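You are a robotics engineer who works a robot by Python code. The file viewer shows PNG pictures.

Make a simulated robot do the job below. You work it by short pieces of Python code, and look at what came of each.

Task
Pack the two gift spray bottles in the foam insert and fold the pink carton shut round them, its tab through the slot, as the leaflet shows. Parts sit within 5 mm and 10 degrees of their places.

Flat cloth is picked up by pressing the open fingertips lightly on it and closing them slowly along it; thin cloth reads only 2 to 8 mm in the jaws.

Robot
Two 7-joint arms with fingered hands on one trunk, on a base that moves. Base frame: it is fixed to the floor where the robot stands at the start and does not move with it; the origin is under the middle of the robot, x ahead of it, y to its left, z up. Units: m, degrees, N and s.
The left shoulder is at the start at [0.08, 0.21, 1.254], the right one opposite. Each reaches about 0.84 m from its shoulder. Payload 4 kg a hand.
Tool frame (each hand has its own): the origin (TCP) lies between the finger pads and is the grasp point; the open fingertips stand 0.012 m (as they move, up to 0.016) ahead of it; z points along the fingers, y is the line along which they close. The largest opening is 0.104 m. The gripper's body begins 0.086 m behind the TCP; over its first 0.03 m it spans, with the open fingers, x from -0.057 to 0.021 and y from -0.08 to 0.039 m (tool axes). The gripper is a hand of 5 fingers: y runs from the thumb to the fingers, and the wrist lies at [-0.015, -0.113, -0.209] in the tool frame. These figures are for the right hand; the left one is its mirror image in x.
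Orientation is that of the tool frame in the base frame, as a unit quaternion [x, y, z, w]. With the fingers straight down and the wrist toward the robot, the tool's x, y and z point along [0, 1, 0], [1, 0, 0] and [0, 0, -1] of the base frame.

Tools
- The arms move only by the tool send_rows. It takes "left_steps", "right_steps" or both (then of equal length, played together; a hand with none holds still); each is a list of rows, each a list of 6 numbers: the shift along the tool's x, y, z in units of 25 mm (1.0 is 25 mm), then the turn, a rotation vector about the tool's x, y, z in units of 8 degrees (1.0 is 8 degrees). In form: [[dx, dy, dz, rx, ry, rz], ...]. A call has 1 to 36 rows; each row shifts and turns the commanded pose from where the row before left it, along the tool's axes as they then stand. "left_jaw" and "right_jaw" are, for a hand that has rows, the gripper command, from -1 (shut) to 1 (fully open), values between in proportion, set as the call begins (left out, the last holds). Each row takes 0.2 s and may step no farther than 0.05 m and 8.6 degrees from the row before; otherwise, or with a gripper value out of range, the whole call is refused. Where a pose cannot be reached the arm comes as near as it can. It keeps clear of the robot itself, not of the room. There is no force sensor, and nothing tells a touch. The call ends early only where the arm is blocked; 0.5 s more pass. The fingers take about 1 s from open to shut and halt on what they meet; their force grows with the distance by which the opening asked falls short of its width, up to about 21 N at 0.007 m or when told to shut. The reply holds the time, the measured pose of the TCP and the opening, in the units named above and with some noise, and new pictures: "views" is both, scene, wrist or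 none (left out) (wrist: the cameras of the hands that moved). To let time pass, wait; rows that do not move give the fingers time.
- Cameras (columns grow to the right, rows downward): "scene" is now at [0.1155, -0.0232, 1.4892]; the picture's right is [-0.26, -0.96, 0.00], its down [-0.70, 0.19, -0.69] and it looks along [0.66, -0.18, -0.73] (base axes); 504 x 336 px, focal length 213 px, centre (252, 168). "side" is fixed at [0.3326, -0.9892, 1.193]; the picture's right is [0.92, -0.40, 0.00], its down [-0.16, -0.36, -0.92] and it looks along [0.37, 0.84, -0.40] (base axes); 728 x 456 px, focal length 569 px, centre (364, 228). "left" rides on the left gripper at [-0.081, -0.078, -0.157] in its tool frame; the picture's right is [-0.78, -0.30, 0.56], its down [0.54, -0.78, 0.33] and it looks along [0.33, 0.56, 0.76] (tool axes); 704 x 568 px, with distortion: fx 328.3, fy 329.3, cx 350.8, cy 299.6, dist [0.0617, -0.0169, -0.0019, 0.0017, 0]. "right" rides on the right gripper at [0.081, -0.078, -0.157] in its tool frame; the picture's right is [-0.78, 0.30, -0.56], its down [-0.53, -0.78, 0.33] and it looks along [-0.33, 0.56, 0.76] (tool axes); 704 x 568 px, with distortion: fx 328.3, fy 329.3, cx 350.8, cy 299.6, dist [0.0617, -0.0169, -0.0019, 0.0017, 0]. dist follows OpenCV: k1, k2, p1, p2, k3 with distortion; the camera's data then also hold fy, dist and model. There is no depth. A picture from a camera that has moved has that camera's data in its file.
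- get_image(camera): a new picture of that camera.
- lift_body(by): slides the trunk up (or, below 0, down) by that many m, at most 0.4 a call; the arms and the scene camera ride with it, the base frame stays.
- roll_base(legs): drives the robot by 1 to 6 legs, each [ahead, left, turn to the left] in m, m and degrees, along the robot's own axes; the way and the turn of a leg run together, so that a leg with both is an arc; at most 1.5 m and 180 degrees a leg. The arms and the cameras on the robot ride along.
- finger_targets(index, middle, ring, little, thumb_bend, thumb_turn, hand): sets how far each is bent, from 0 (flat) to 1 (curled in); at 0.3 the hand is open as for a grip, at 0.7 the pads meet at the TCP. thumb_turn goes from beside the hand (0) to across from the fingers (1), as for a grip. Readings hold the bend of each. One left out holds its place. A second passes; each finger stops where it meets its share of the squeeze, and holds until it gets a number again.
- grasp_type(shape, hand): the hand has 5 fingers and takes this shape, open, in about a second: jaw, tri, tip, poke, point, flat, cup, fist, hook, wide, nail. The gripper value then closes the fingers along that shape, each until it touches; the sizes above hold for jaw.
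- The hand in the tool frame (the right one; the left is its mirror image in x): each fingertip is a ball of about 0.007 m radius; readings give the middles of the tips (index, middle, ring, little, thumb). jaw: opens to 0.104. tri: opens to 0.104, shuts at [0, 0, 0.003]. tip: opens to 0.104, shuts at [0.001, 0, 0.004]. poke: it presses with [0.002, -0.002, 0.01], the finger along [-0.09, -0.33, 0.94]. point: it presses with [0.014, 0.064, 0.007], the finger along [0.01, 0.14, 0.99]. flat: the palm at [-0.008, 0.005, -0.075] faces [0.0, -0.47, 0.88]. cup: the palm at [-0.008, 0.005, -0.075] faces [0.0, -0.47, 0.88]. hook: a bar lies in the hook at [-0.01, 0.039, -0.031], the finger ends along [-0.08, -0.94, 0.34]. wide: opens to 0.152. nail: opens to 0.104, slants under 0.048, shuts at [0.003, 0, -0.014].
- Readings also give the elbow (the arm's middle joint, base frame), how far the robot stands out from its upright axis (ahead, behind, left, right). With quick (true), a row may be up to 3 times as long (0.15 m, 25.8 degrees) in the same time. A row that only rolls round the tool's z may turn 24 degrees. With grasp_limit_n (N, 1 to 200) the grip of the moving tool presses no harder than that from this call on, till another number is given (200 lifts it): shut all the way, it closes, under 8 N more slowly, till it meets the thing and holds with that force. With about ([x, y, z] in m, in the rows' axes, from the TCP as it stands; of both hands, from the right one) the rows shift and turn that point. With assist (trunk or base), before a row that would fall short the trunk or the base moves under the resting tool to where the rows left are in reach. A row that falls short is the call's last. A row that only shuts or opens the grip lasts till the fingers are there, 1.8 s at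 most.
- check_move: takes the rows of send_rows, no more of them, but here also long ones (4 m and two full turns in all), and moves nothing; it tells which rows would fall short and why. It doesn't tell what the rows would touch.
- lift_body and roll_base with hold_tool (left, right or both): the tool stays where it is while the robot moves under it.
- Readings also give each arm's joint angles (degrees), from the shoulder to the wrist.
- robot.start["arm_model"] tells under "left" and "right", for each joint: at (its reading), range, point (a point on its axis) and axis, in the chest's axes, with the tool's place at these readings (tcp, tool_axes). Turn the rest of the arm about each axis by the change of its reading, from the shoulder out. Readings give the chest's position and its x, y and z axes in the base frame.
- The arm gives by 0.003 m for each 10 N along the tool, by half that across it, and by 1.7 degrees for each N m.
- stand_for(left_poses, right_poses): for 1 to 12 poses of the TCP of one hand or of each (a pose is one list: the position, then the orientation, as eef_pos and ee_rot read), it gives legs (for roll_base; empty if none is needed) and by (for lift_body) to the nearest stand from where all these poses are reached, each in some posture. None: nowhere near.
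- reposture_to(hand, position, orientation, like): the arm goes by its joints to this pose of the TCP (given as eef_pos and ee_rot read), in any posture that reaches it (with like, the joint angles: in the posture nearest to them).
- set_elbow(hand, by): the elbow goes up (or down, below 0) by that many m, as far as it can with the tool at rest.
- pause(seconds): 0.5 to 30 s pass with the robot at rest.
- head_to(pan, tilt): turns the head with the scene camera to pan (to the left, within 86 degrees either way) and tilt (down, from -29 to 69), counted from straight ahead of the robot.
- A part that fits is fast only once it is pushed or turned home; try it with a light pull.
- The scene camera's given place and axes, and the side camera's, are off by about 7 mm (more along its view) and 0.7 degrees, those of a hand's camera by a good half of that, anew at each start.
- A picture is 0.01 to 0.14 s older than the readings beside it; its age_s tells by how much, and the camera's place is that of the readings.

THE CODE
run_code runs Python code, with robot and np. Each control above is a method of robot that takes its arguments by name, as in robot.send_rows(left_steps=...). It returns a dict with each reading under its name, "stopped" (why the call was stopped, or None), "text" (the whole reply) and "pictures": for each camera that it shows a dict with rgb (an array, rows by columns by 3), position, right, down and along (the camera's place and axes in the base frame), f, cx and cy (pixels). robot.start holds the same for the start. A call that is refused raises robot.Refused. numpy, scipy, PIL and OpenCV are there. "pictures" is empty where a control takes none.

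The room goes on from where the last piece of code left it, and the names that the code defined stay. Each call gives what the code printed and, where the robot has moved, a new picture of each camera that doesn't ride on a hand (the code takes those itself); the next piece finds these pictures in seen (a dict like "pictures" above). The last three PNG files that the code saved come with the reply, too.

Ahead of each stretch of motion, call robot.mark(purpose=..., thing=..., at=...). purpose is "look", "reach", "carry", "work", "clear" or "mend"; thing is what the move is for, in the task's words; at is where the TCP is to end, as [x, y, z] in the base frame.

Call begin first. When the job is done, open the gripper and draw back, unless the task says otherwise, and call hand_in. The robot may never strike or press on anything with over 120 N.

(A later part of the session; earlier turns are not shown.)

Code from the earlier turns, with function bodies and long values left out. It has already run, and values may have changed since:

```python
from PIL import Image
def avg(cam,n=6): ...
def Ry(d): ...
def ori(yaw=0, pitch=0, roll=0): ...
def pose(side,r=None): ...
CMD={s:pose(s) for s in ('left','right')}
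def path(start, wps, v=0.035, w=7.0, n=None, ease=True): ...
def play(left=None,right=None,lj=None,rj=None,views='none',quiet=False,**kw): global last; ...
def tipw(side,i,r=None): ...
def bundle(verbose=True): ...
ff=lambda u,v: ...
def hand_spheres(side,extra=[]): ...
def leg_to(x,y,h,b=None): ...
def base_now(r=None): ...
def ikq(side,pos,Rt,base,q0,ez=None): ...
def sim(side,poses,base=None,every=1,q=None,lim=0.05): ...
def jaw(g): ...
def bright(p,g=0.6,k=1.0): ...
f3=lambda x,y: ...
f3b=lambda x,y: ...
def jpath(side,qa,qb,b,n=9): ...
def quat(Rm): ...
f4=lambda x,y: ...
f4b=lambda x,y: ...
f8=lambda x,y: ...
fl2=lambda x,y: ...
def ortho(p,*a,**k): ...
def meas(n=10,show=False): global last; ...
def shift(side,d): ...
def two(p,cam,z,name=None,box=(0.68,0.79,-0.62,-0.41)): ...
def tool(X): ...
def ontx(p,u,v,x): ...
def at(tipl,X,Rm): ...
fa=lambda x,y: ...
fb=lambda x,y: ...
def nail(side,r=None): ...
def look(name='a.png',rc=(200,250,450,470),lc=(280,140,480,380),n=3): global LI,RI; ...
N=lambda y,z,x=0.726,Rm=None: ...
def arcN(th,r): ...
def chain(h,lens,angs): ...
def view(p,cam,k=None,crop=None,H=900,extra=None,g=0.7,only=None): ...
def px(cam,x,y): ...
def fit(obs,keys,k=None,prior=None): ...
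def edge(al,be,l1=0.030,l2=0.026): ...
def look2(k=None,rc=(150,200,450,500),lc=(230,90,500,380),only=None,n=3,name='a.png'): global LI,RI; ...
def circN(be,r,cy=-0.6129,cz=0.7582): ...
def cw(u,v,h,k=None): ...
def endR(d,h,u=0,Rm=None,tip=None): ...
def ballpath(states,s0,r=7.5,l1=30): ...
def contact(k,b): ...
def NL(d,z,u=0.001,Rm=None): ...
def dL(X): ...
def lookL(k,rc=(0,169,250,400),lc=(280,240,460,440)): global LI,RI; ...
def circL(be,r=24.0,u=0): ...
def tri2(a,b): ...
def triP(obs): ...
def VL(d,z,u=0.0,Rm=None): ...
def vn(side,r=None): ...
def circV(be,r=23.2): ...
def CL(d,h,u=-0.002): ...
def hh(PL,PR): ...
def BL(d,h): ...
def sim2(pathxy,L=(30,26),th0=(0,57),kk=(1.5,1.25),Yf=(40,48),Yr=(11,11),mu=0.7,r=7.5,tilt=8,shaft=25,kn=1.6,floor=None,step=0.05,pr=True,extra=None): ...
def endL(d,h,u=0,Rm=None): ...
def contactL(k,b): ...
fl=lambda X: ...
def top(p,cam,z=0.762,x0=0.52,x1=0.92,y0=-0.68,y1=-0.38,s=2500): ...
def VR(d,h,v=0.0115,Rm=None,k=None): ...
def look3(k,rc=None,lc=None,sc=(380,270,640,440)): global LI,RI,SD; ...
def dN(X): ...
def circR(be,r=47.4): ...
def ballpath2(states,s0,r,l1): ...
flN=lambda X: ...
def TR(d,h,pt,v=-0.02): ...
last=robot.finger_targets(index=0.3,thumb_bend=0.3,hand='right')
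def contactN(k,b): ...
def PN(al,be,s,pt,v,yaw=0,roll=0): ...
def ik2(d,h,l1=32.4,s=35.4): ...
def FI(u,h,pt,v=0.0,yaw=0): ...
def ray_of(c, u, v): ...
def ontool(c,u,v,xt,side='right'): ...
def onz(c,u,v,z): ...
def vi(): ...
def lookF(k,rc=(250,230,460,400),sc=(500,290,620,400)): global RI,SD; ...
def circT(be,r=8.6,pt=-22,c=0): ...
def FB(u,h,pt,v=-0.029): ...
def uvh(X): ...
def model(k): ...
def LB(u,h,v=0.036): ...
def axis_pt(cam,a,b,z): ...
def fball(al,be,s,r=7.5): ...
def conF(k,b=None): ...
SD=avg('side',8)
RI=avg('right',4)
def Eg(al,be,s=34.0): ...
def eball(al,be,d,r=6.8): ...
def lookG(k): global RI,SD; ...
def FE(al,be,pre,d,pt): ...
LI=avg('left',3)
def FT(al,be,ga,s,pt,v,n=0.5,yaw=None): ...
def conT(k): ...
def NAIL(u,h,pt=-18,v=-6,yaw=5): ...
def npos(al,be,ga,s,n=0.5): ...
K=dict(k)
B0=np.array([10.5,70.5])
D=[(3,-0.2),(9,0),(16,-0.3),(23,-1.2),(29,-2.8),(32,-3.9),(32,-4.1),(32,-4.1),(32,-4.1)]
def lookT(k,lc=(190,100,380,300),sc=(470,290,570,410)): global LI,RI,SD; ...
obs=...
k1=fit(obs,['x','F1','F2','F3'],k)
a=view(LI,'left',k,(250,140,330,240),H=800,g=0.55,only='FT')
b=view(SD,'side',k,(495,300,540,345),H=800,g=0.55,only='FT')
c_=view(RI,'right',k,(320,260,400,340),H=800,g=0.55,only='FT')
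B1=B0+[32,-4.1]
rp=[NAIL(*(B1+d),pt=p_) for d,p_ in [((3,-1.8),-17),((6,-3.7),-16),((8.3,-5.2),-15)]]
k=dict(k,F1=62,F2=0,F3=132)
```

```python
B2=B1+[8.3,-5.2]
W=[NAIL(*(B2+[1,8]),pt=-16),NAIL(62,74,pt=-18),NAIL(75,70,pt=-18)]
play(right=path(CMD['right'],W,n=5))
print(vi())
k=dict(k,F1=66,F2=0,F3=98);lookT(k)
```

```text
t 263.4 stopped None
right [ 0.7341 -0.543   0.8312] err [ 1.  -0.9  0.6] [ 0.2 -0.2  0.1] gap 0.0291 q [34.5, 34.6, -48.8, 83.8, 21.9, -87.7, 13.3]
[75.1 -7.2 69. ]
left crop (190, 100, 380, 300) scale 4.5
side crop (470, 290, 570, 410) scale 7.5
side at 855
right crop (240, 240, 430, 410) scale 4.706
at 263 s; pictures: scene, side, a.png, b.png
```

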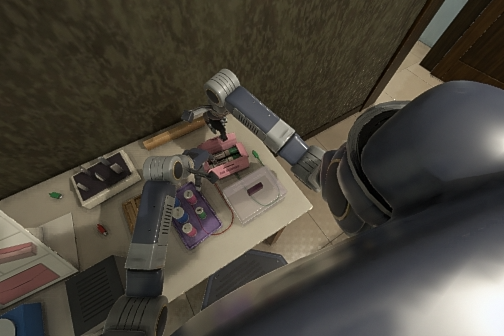

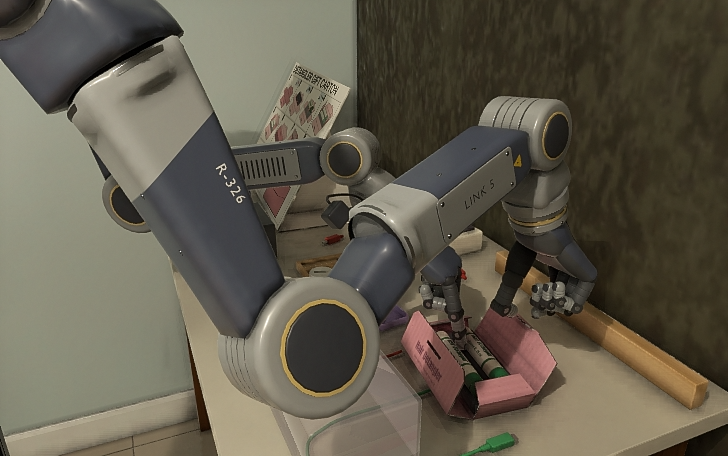

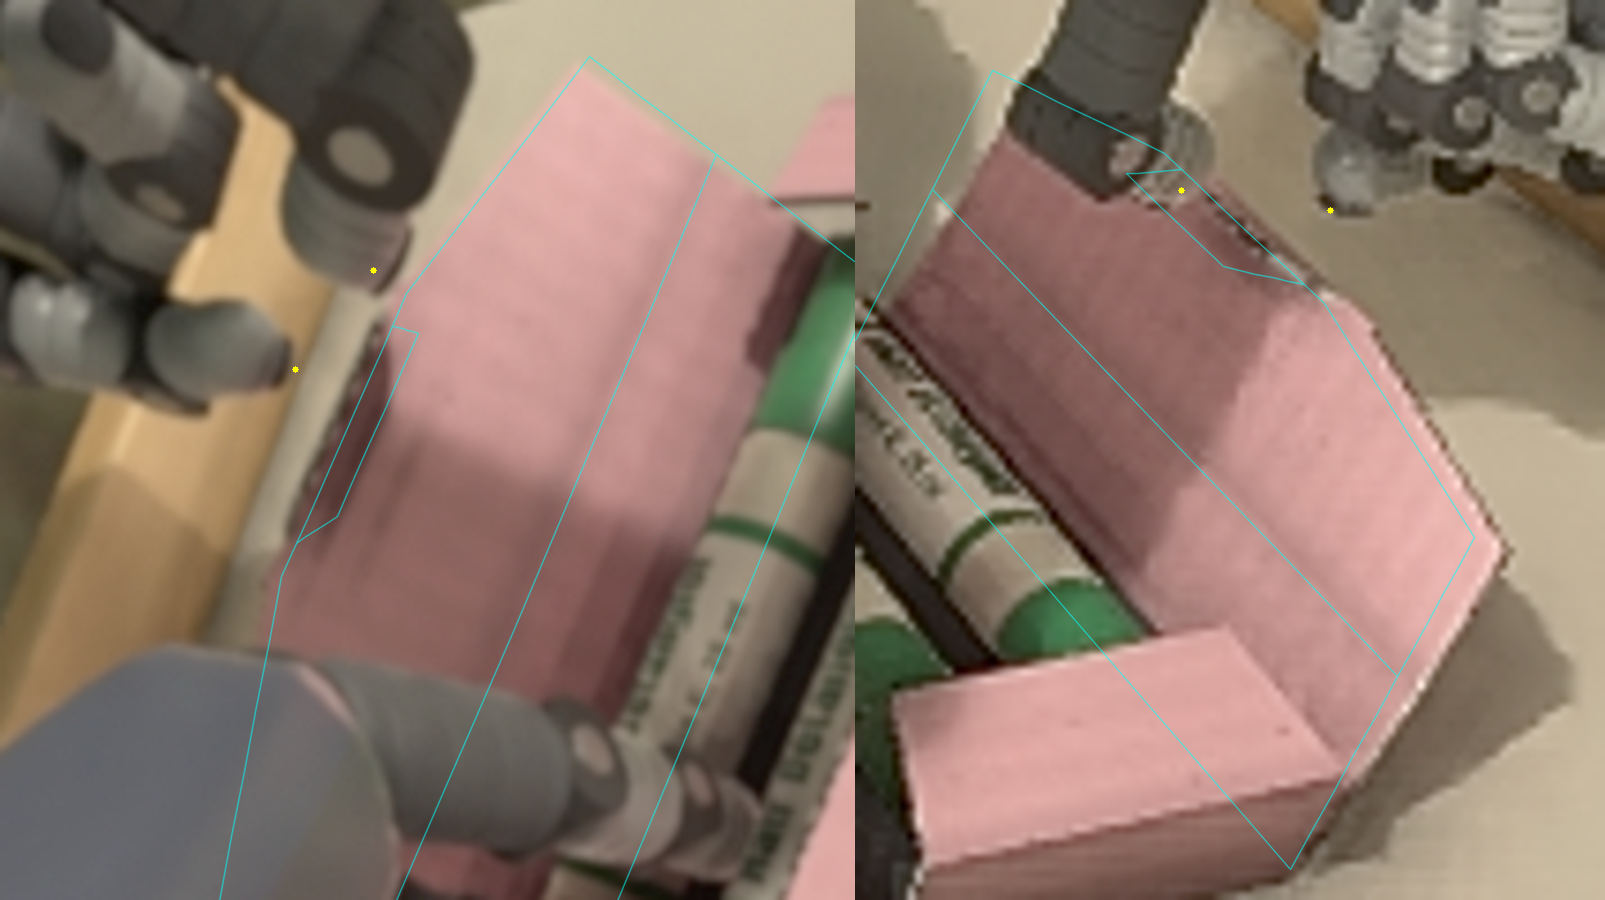

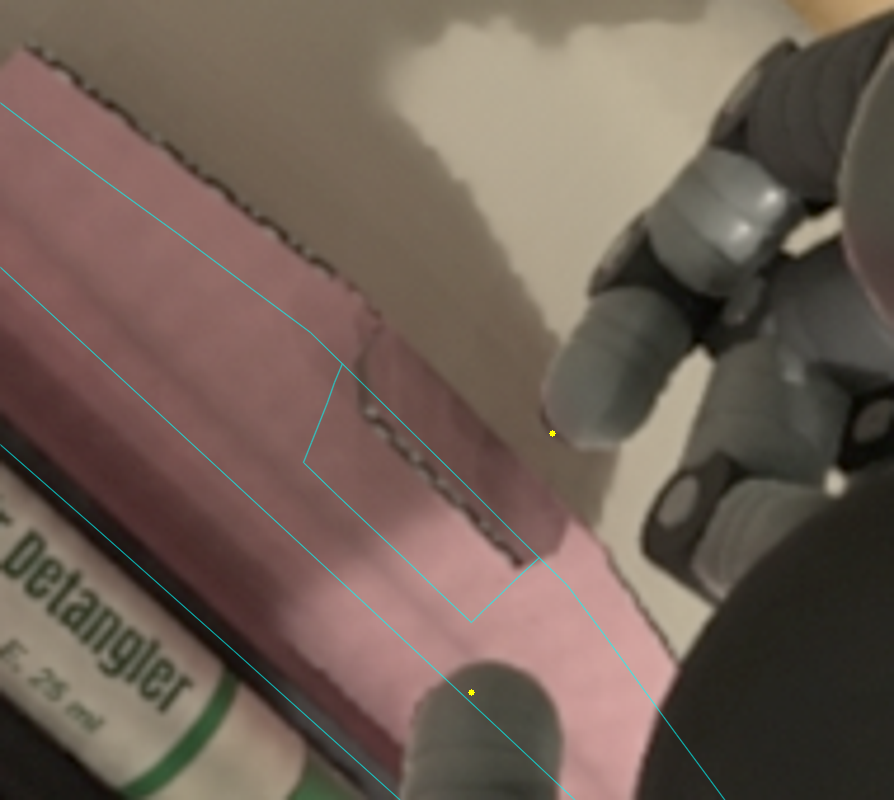

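```python
obs=[('F2r',px('left',575,66)),('T1l',px('left',305,508)),('T1r',px('left',380,338)),('F2r',px('side',1507-855,548)),('F3r',px('side',1365-855,314)),('T1r',px('side',1272-855,254)),('T0l',px('right',381,324)),('T1l',px('right',365,412)),('T1r',px('right',522,566)),('T0r',px('right',574,516)),('F2l',px('right',26,45)),('F3l',px('right',350,283))]
k=fit(obs,['F1','F2','F3'],k);conT(k)
k1=fit(obs,['x','y','F1','F2','F3'],k);conT(k1)
```

```text
{'F1': 57.2467, 'F2': 2.8484, 'F3': 86.224} res px [-0.3  2.7 -0.9  0.9 -0.1 -0.9  0.7  0.2 -0.   0.4  0.6  0.6 -2.  -1.3 -2.3 -2.3 -1.1 -1.4 -2.8 -1.9 -3.9  0.4 -1.9  0.9]
nail [75.1 -7.2 69. ] crease [71.8 59.9] s 2.3 n 9.3
{'x': 0.682, 'y': -0.5249, 'F1': 58.6727, 'F2': 3.5321, 'F3': 89.121} res px [-1.2  0.7 -0.2 -0.4  0.6 -2.3  1.8 -0.1  0.8 -0.   0.9  1.   0.1 -0.7 -1.3 -0.8 -0.3  0.1 -0.6 -1.2 -1.5  0.5  0.2  1.6]
nail [72.9 -6.2 69. ] crease [69.9 61. ] s 1.2 n 8.4
at 263 s; pictures: none, as the robot has not moved
```

```python
K=dict(k1,x=0.681,y=-0.5243)
def Cn(al,be):
    a,f=np.radians([al,al+be]);return np.array([35.3+35*np.cos(a)+35.2*np.cos(f),35*np.sin(a)+35.2*np.sin(f)])
BI=np.array([2.3,-0.3])   # true nail minus commanded VI point
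def VIg(g): return np.array([0.002+(0.03-g)*0.04,0.020-(0.03-g)/2,-0.005-(0.03-g)*0.025])
def NL(P,pt=-18,g=0.03,v=-4,yaw=3): return at(VIg(g),cw((P[0]-BI[0])*1e-3,v*1e-3,(P[1]-BI[1])*1e-3),ori(yaw,pt,0))
off=np.array([0.4,-4.0])
W=[NL([77,60]),NL(Cn(59,3)+off+[1,-1]),NL(Cn(70,6)+off),NL(Cn(79,7)+off),NL(Cn(85,8)+off)]
rp=path(CMD['right'],W,n=8)
Lp=(CMD['left'][0]+[0,0,-0.0015],CMD['left'][1])
P2=NL(Cn(85,8)+off,g=0.0065)
print([float(hh(Lp,b)[0]) for b in rp+[P2,NL(Cn(85,8)+[0.5,-17],pt=-6,g=0.0065)]])
play(right=rp,left=[Lp],quiet=True)
play(right=[P2,P2],rj=jaw(0.0065))
print(last['right_fingertips'],uvh(tipw('right',0)),uvh(tipw('right',4)),uvh(tipw('left',0)))
k=dict(K,F1=85,F2=8,F3=88);lookT(k,lc=(230,100,400,290),sc=(455,285,555,405))
```

```text
[0.057, 0.0535, 0.0476, 0.045, 0.0423, 0.0392, 0.0367, 0.0355, 0.0376, 0.0165]
t 266.4 stopped None
right [ 0.7046 -0.5353  0.8252] err [-0.9  0.4  1. ] [ 0.1 -0.2 -0.1] gap 0.0221 q [37.9, 29.2, -51.7, 90.2, 18.3, -89.3, 16.0]
[[0.0026, 0.0154, -0.0154], [-0.0086, -0.0034, -0.0511], [-0.0252, -0.0071, -0.0587], [-0.0357, -0.0076, -0.0653], [0.0015, -0.0152, -0.0163]] [43.4 -2.4 74.5] [15.1 -8.3 84.8] [ 2.  34.8 19.9]
left crop (230, 100, 400, 290) scale 4.737
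side crop (455, 285, 555, 405) scale 7.5
side at 805
right crop (240, 240, 430, 410) scale 4.706
at 267 s; pictures: scene, side, a.png, b.png
```

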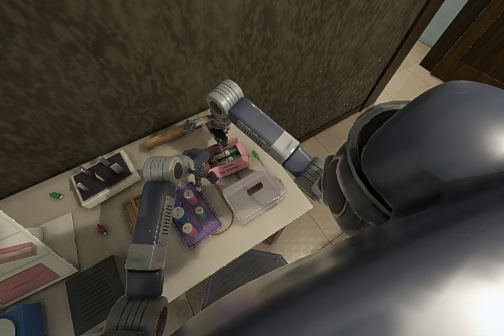

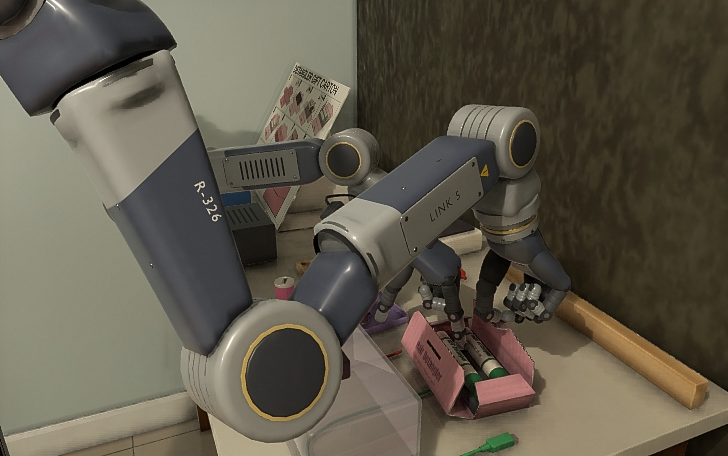

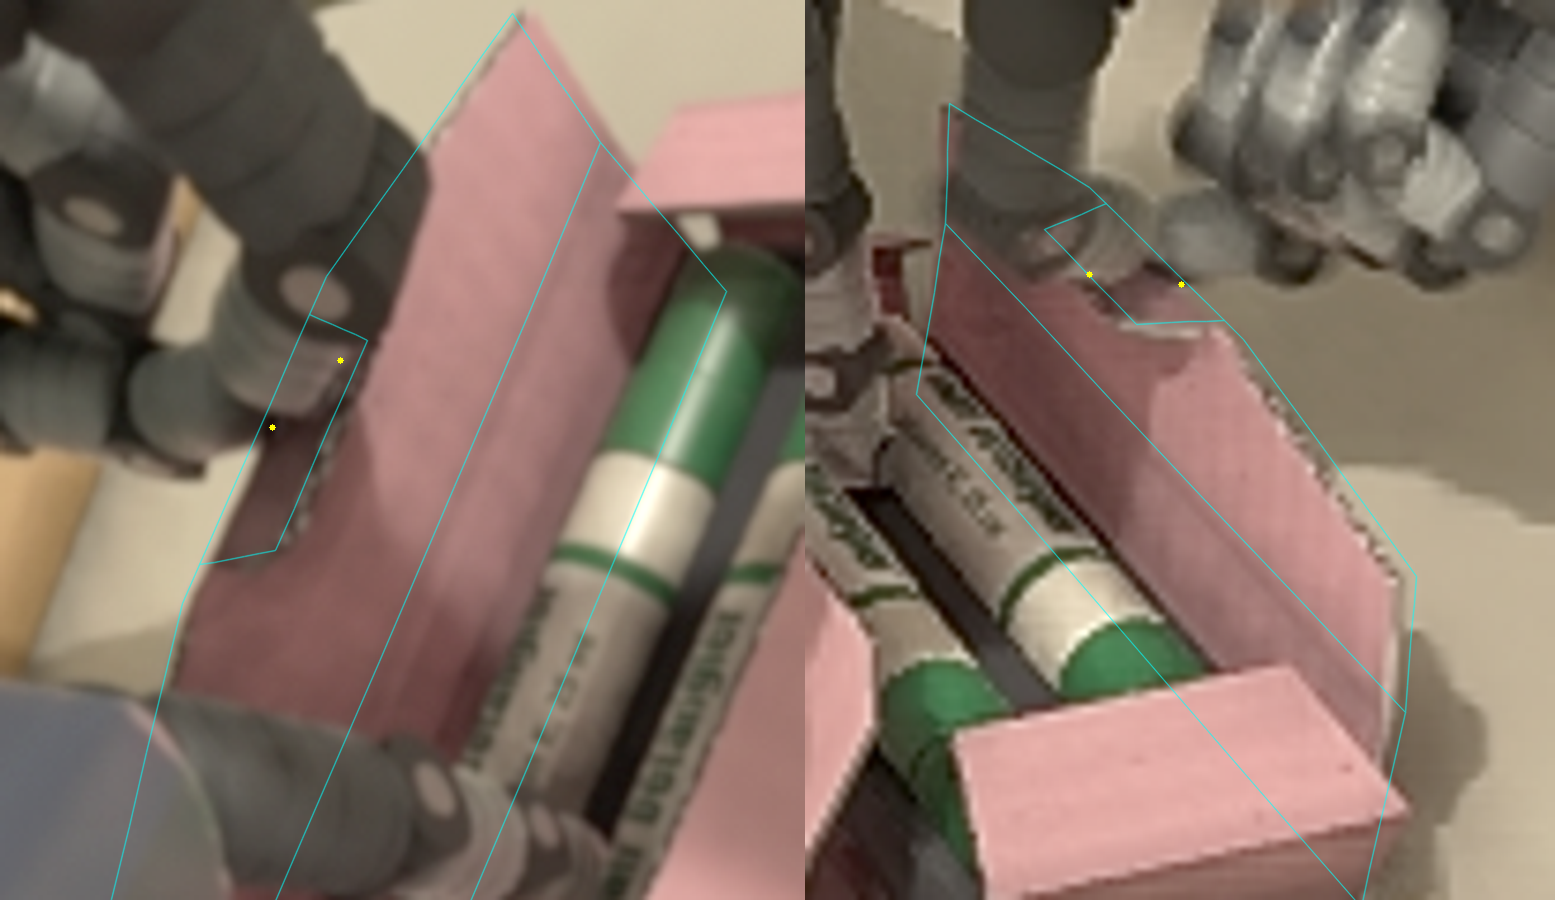

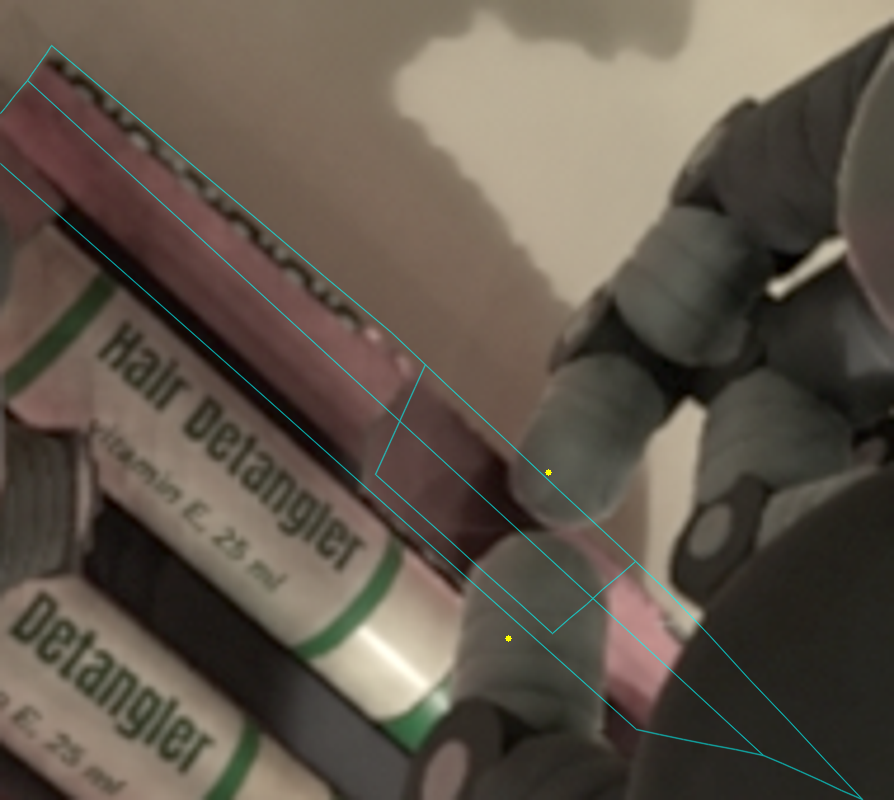

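```python
C0=Cn(85,8)+off
rp=[NL(C0+d,pt=p_,g=0.0065) for d,p_ in [((0.4,-2.5),-18),((1,-5.5),-16),((1.8,-9),-13),((2.8,-12.5),-10),((3.6,-15.5),-8)]]
play(right=rp+[rp[-1]]*4)
print(last['right_fingertips'],uvh(tipw('right',0)),uvh(tipw('right',4)),uvh(tipw('left',0)))
k=dict(K,F1=86,F2=8,F3=145);lookT(k,lc=(230,100,400,290),sc=(455,285,555,405))
```

```text
t 269.3 stopped None
right [ 0.7078 -0.5358  0.809 ] err [-1.9  0.3  2. ] [ 0.2 -0.4 -0. ] gap 0.0081 q [44.3, 19.1, -53.9, 95.1, 10.2, -77.2, 11.6]
[[0.0031, 0.0111, -0.0131], [-0.0078, -0.0036, -0.0473], [-0.0255, -0.0066, -0.0556], [-0.0361, -0.0079, -0.0613], [0.0017, -0.0107, -0.0149]] [40.  -3.1 59.9] [19.2 -8.1 64.6] [ 1.7 33.9 19.8]
left crop (230, 100, 400, 290) scale 4.737
side crop (455, 285, 555, 405) scale 7.5
side at 805
right crop (240, 240, 430, 410) scale 4.706
at 270 s; pictures: scene, side, a.png, b.png
```

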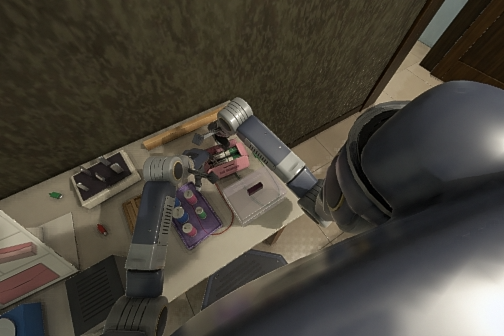

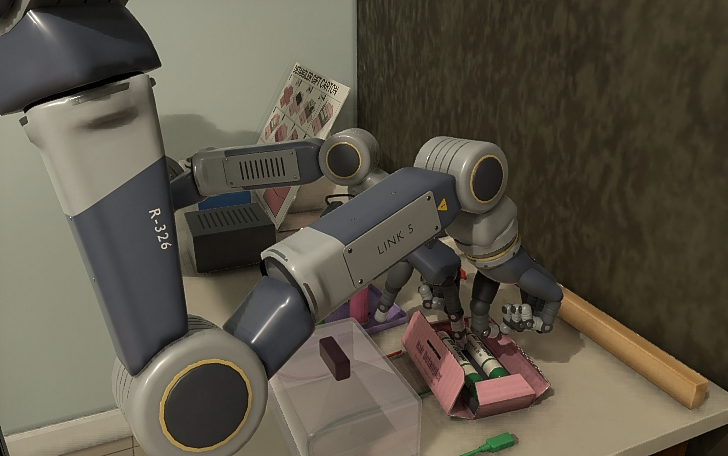

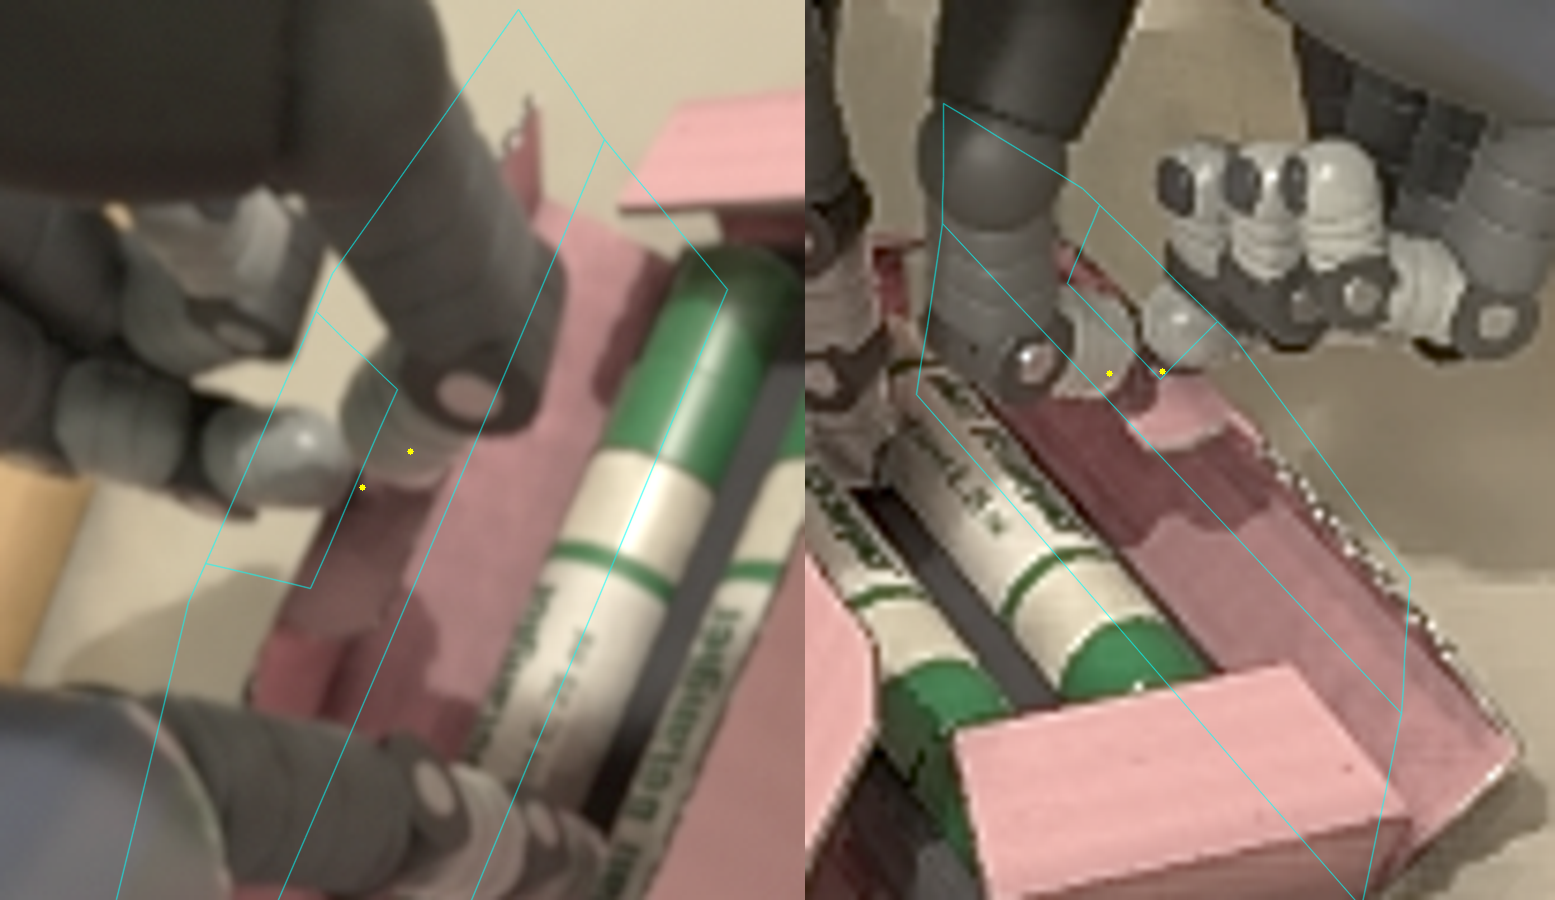

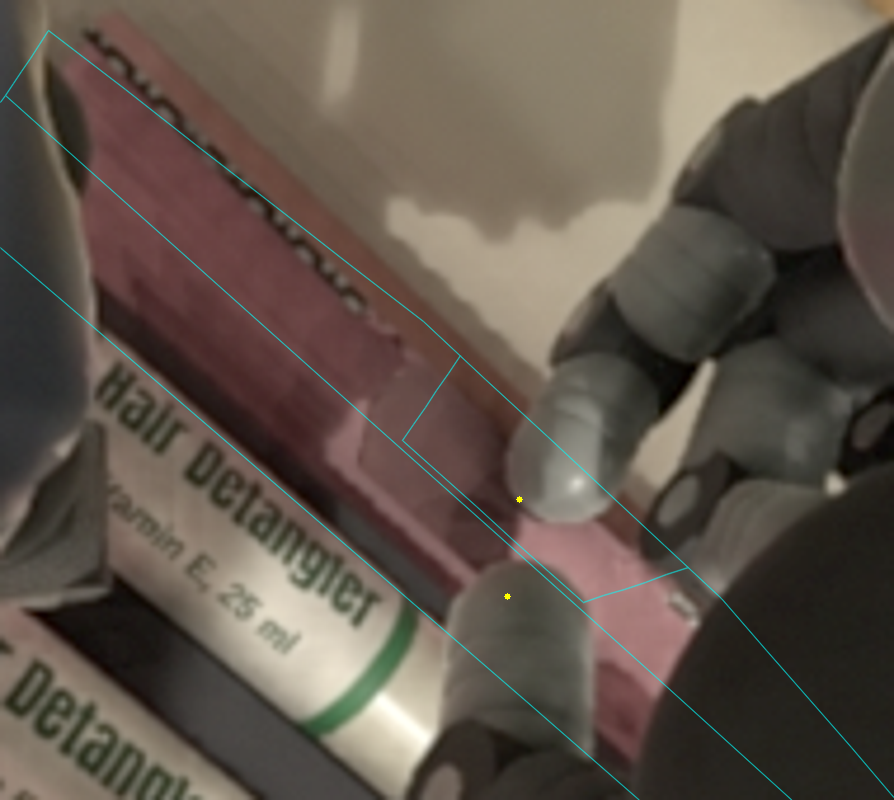

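```python
obs=[('F2r',px('left',530,95)),('F1r',px('left',542,200)),('T1l',px('left',398,598)),('T0l',px('left',272,630)),('F1r',px('side',1521-805,748)),('F2r',px('side',1450-805,655)),('F3r',px('side',1255-805,432)),('T1r',px('side',1132-805,428)),('T0l',px('right',405,362)),('T1l',px('right',358,470)),('F2l',px('right',88,33)),('F1l',px('right',115,10))]
k=fit(obs,['F1','F2','F3'],dict(K,F1=45,F2=85,F3=88));conT(k)
k1=fit(obs,['x','y','yaw','F1','F2','F3'],k);conT(k1)
lookT(k1,lc=(230,100,400,290),sc=(455,285,555,405))
```

```text
{'F1': 44.6311, 'F2': 82.6998, 'F3': 66.6665} res px [ 0.6  0.8 -1.4 -0.9 -6.1  5.4  2.4 -1.1  0.4 -1.   0.4 -0.4 -1.3 -0.   1.1  0.6  0.1 -0.3 -0.7 -0.6 -4.2 -1.4 -2.6 -0.3]
nail [35.9 -3.8 51.8] crease [38.9 52.6] s 3.0 n -0.1
{'x': 0.6809, 'y': -0.525, 'yaw': -7.1078, 'F1': 43.9767, 'F2': 83.5566, 'F3': 67.2316} res px [ 1.7 -0.2 -0.5 -2.  -5.3  4.5  3.1 -2.3  0.8 -0.2  0.7  0.4 -0.9  0.7  1.6  1.3  1.3  0.6  0.4  0.1 -2.1 -0.6 -0.5  0.5]
nail [36.  -2.8 51.8] crease [39.  52.2] s 3.1 n 0.4
left crop (230, 100, 400, 290) scale 4.737
side crop (455, 285, 555, 405) scale 7.5
side at 805
right crop (240, 240, 430, 410) scale 4.706
at 270 s; pictures: a.png, b.png
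```

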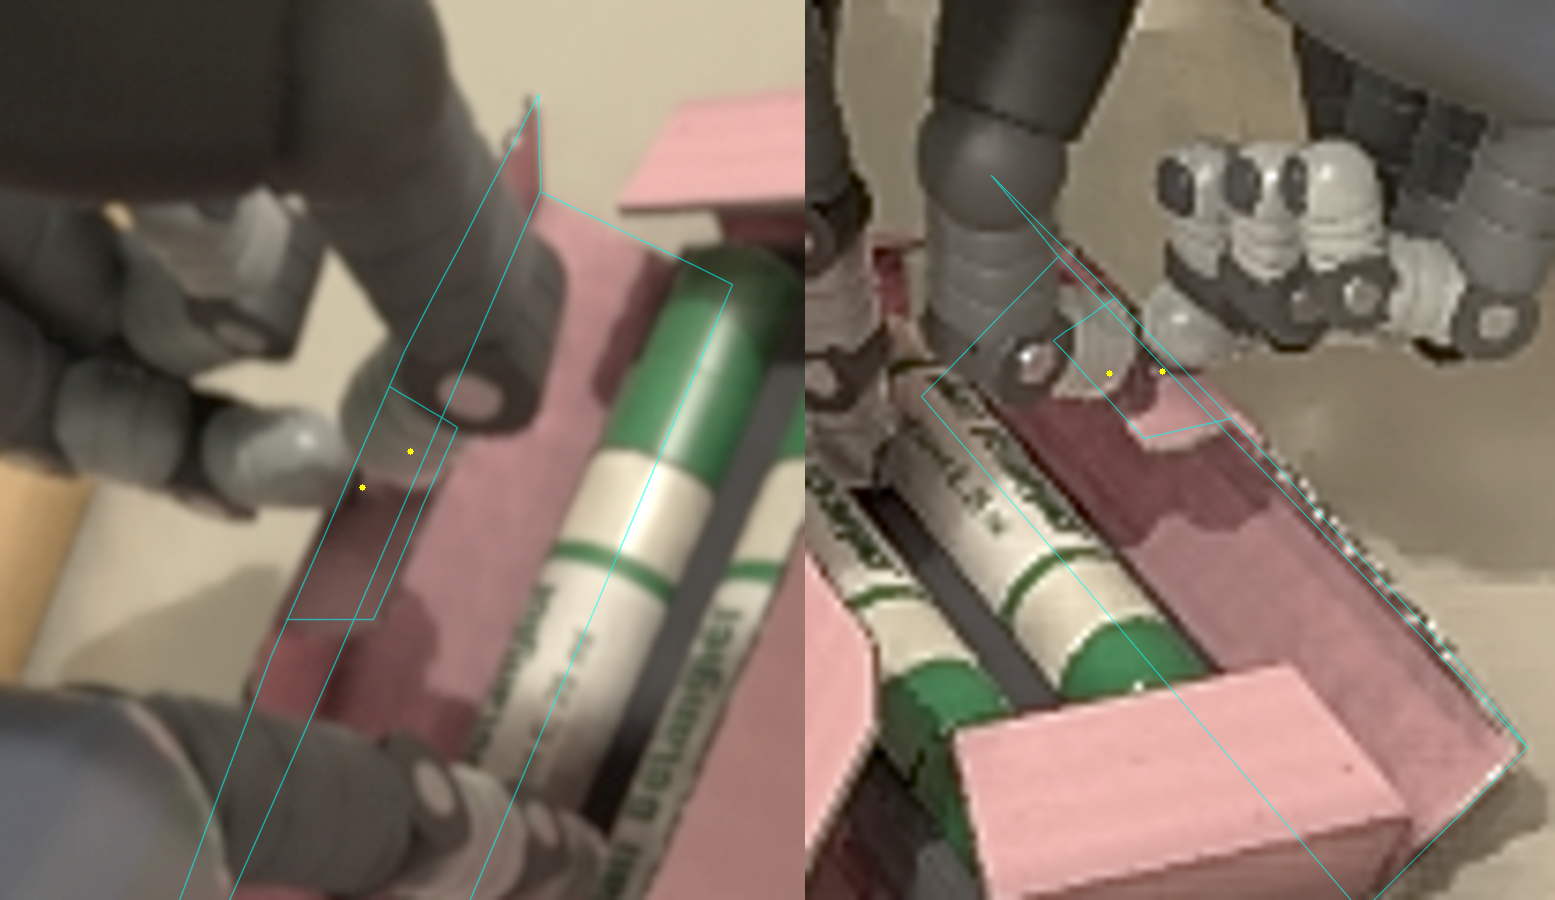

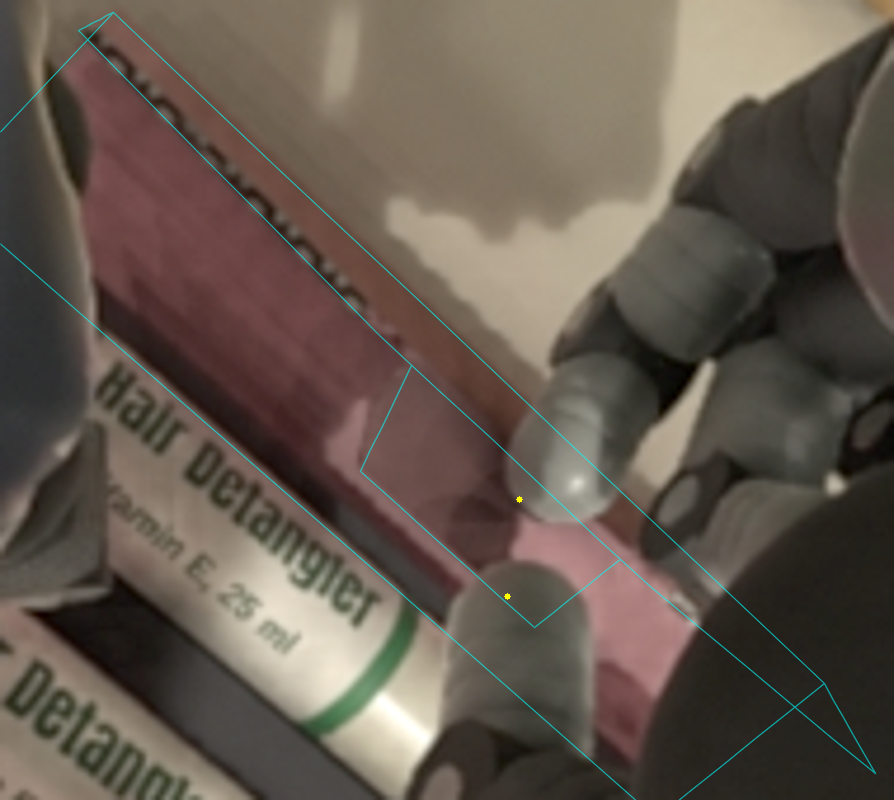

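```python
K=dict(k1,x=0.681,y=-0.5247,yaw=-6.9)
rp=[NL(P,pt=-8,g=0.0065,yaw=y_) for P,y_ in [((39.5,55),2),((41,60),0),((42.5,65),-2),((43,68),-3)]]
play(right=rp)
print(last['right_fingertips'],uvh(tipw('right',0)),uvh(tipw('right',4)),uvh(tipw('left',0)))
k=dict(K,F1=55,F2=55,F3=85);lookT(k,lc=(210,100,400,290),sc=(455,285,565,405))
```

```text
t 270.9 stopped None
right [ 0.7111 -0.5355  0.8258] err [-0.7  0.5  1.3] [ 0.2 -0.1  0.1] gap 0.0079 q [41.4, 20.9, -52.6, 96.6, 7.8, -81.2, 19.5]
[[0.0031, 0.0111, -0.0131], [-0.0078, -0.0036, -0.0473], [-0.0255, -0.0066, -0.0556], [-0.0361, -0.0079, -0.0613], [0.0017, -0.0107, -0.0149]] [43.7 -3.2 76.7] [22.5 -6.1 81.4] [ 1.8 34.1 19.8]
left crop (210, 100, 400, 290) scale 4.737
side crop (455, 285, 565, 405) scale 7.5
side at 899
right crop (240, 240, 430, 410) scale 4.706
at 271 s; pictures: scene, side, a.png, b.png
```

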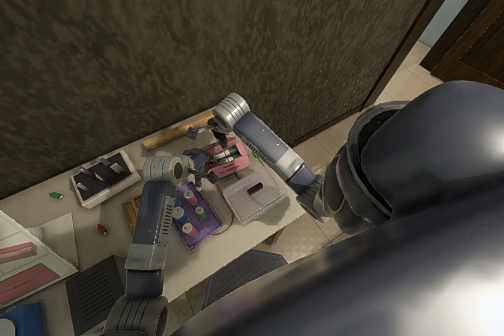

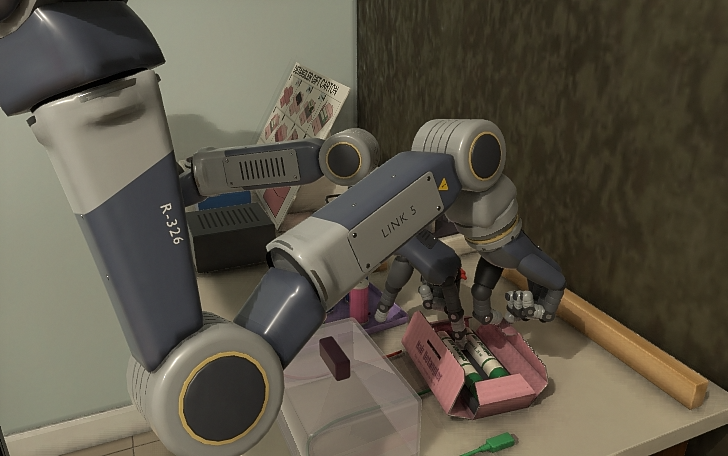

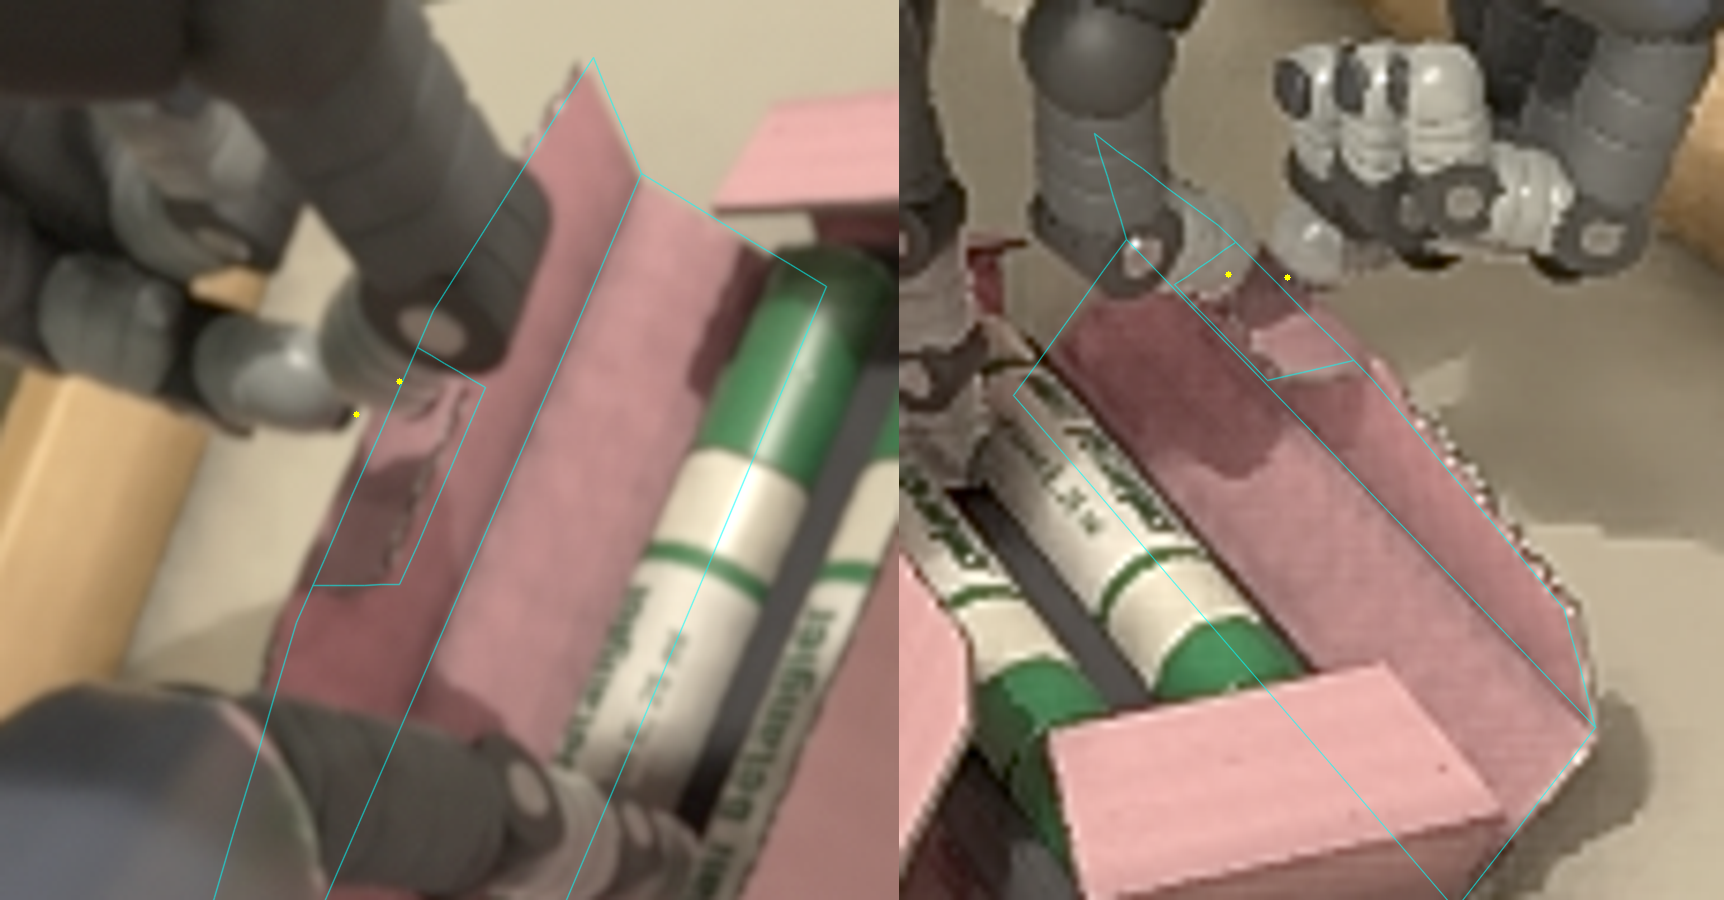

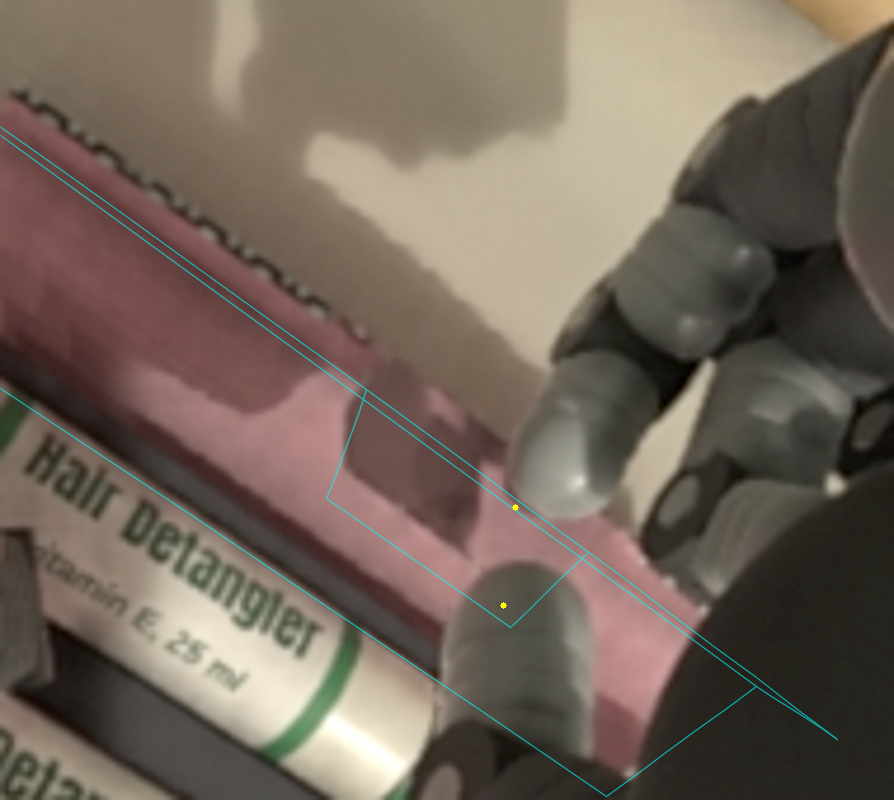

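```python
k1=dict(K);k1.update(F1=54,F2=50,F3=83)
lookT(k1)
```

```text
left crop (190, 100, 380, 300) scale 4.5
side crop (470, 290, 570, 410) scale 7.5
side at 855
right crop (240, 240, 430, 410) scale 4.706
at 271 s; pictures: a.png, b.png
```

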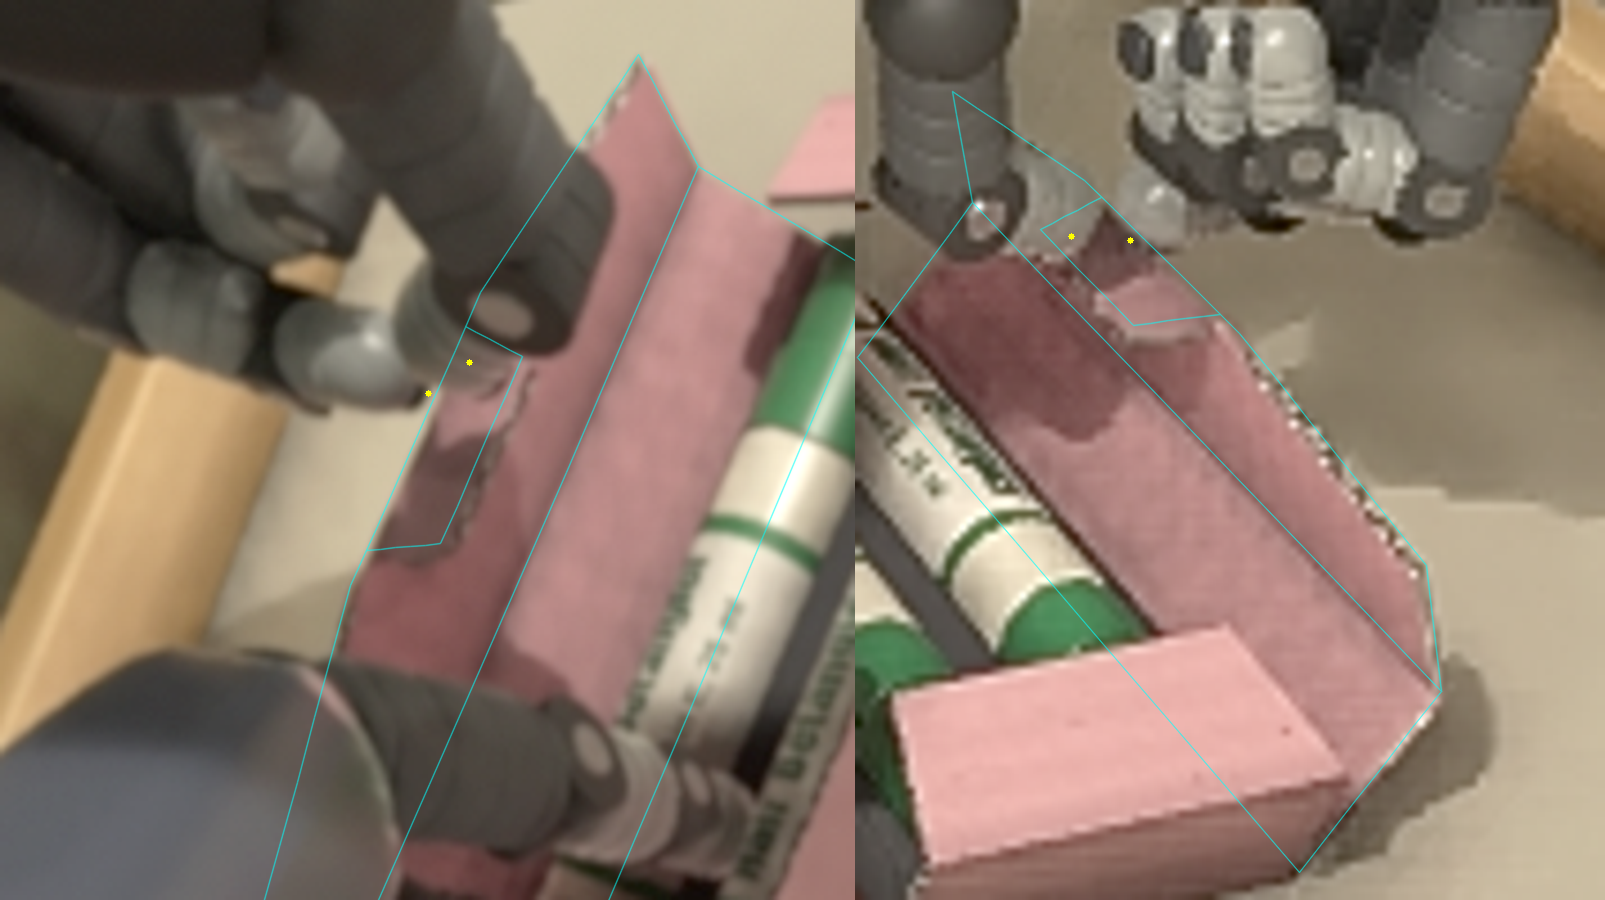

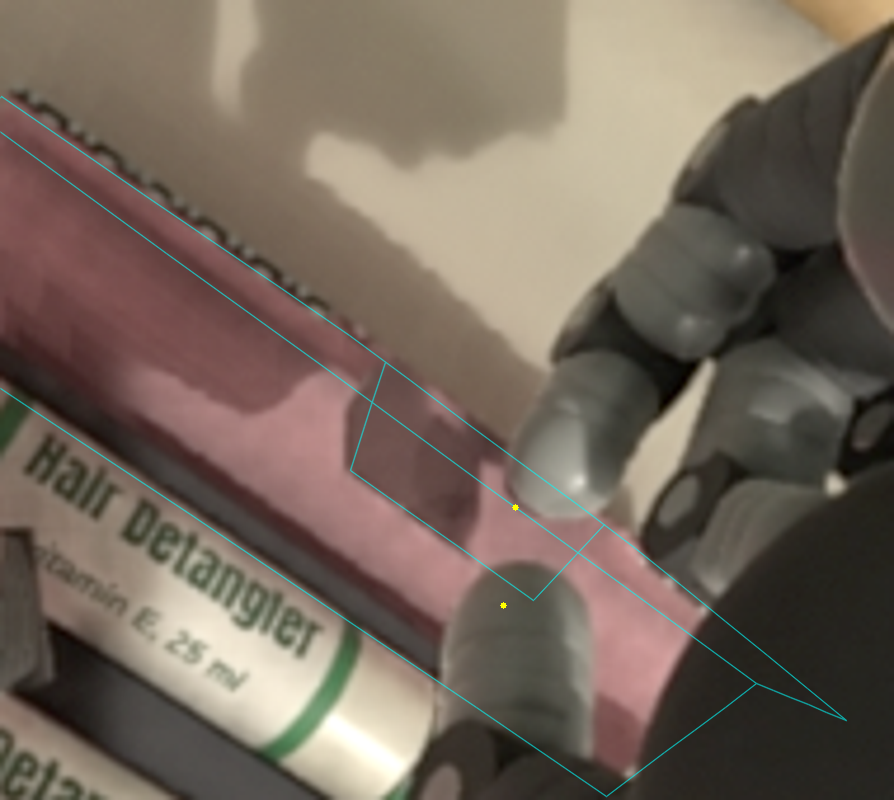

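```python
obs=[('F2r',px('side',1440-855,692)),('T0r',px('side',1218-855,319)),('T1r',px('side',1146-855,342)),('T1l',px('left',458,556)),('T0l',px('left',366,553)),('F2r',px('left',699,168)),('T1l',px('right',350,455)),('T0l',px('right',378,358))]
print([n for n in model(k1).keys()])
M=model(k1)
for n in M:
    if n[0] in 'FT': print(n,uvh(M[n]))
```

```text
['R0n', 'R0f', 'R1n', 'R1f', 'R2n', 'R2f', 'L0n', 'L0f', 'L1n', 'L1f', 'L2n', 'L2f', 'N0l', 'N0r', 'N1l', 'N1r', 'N2l', 'N2r', 'N3l', 'N3r', 'Sal', 'Sar', 'Sbl', 'Sbr', 'F0l', 'F0r', 'F1l', 'F1r', 'F2l', 'F2r', 'F3l', 'F3r', 'T0l', 'T0r', 'T1l', 'T1r']
F0l [35.3 71.4  0. ]
F0r [ 35.3 -71.4   0. ]
F1l [55.9 71.4 28.3]
F1r [ 55.9 -71.4  28.3]
F2l [49.9 71.4 52.1]
F2r [ 49.9 -71.3  52.1]
F3l [47.4 23.5 62.5]
F3r [ 47.4 -23.5  62.5]
T0l [47.4 18.  62.5]
T0r [ 47.4 -18.   62.5]
T1l [34.3 14.5 60.9]
T1r [ 34.3 -14.5  60.9]
at 271 s; pictures: none, as the robot has not moved
```

```python
obs=[('F1r',px('side',1440-855,692)),('F2r',px('side',1425-855,570)),('T0r',px('side',1218-855,319)),('T1r',px('side',1146-855,342)),('T1l',px('left',458,556)),('T0l',px('left',366,553)),('F1r',px('left',699,168)),('F2r',px('left',642,60)),('T1l',px('right',350,455)),('T0l',px('right',378,358))]
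k1=fit(obs,['F1','F2','F3'],k1)
k2=fit(obs,['F1','F2','F3','x','y','yaw'],k1)
```

```text
{'F1': 52.1089, 'F2': 52.1163, 'F3': 99.8503} res px [ 0.8  0.2  0.7 -0.2  0.8 -0.3 -0.7  0.7 -0.8  0.4  0.1 -0.2 -0.6  0.2 -1.1 -0.4 -1.7  1.4  1.5 -0.1]
{'F1': 51.4529, 'F2': 52.503, 'F3': 98.851, 'x': 0.6807, 'y': -0.5243, 'yaw': -7.3686} res px [ 0.3  0.5  0.2  0.1  0.8 -0.1 -0.9  0.7 -1.   0.5  0.1 -0.1  0.2  0.3 -0.4 -0.3 -1.7  1.1  1.6 -0.4]
at 271 s; pictures: none, as the robot has not moved
```

```python
lookT(k2)
p,Rm=pose('right');ft=np.array(last['right_fingertips'])
print(uvh(p+Rm@(ft[0]+[0,-0.003,0.0086])),uvh(p+Rm@(ft[4]+[0,0.006,0.0078])),uvh(p+Rm@ft[4]),uvh(p+Rm@ft[0]))
M=model(k2)
for n in M:
    if n[0] in 'FT': print(n,uvh(M[n]))
```

```text
left crop (190, 100, 380, 300) scale 4.5
side crop (470, 290, 570, 410) scale 7.5
side at 855
right crop (240, 240, 430, 410) scale 4.706
[39.6 -3.4 68.6] [27.4 -5.7 72.9] [22.5 -6.1 81.4] [43.7 -3.2 76.7]
F0l [35.5 71.5  0. ]
F0r [ 34.4 -71.2   0. ]
F1l [57.3 71.3 27.4]
F1r [ 56.2 -71.4  27.4]
F2l [51.4 71.3 51.2]
F2r [ 50.3 -71.4  51.2]
F3l [48.4 23.5 61.5]
F3r [ 48.1 -23.5  61.5]
T0l [48.4 18.  61.5]
T0r [ 48.1 -18.   61.5]
T1l [36.2 14.6 56.4]
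T1r [ 36.  -14.4  56.4]
at 271 s; pictures: a.png, b.png
```

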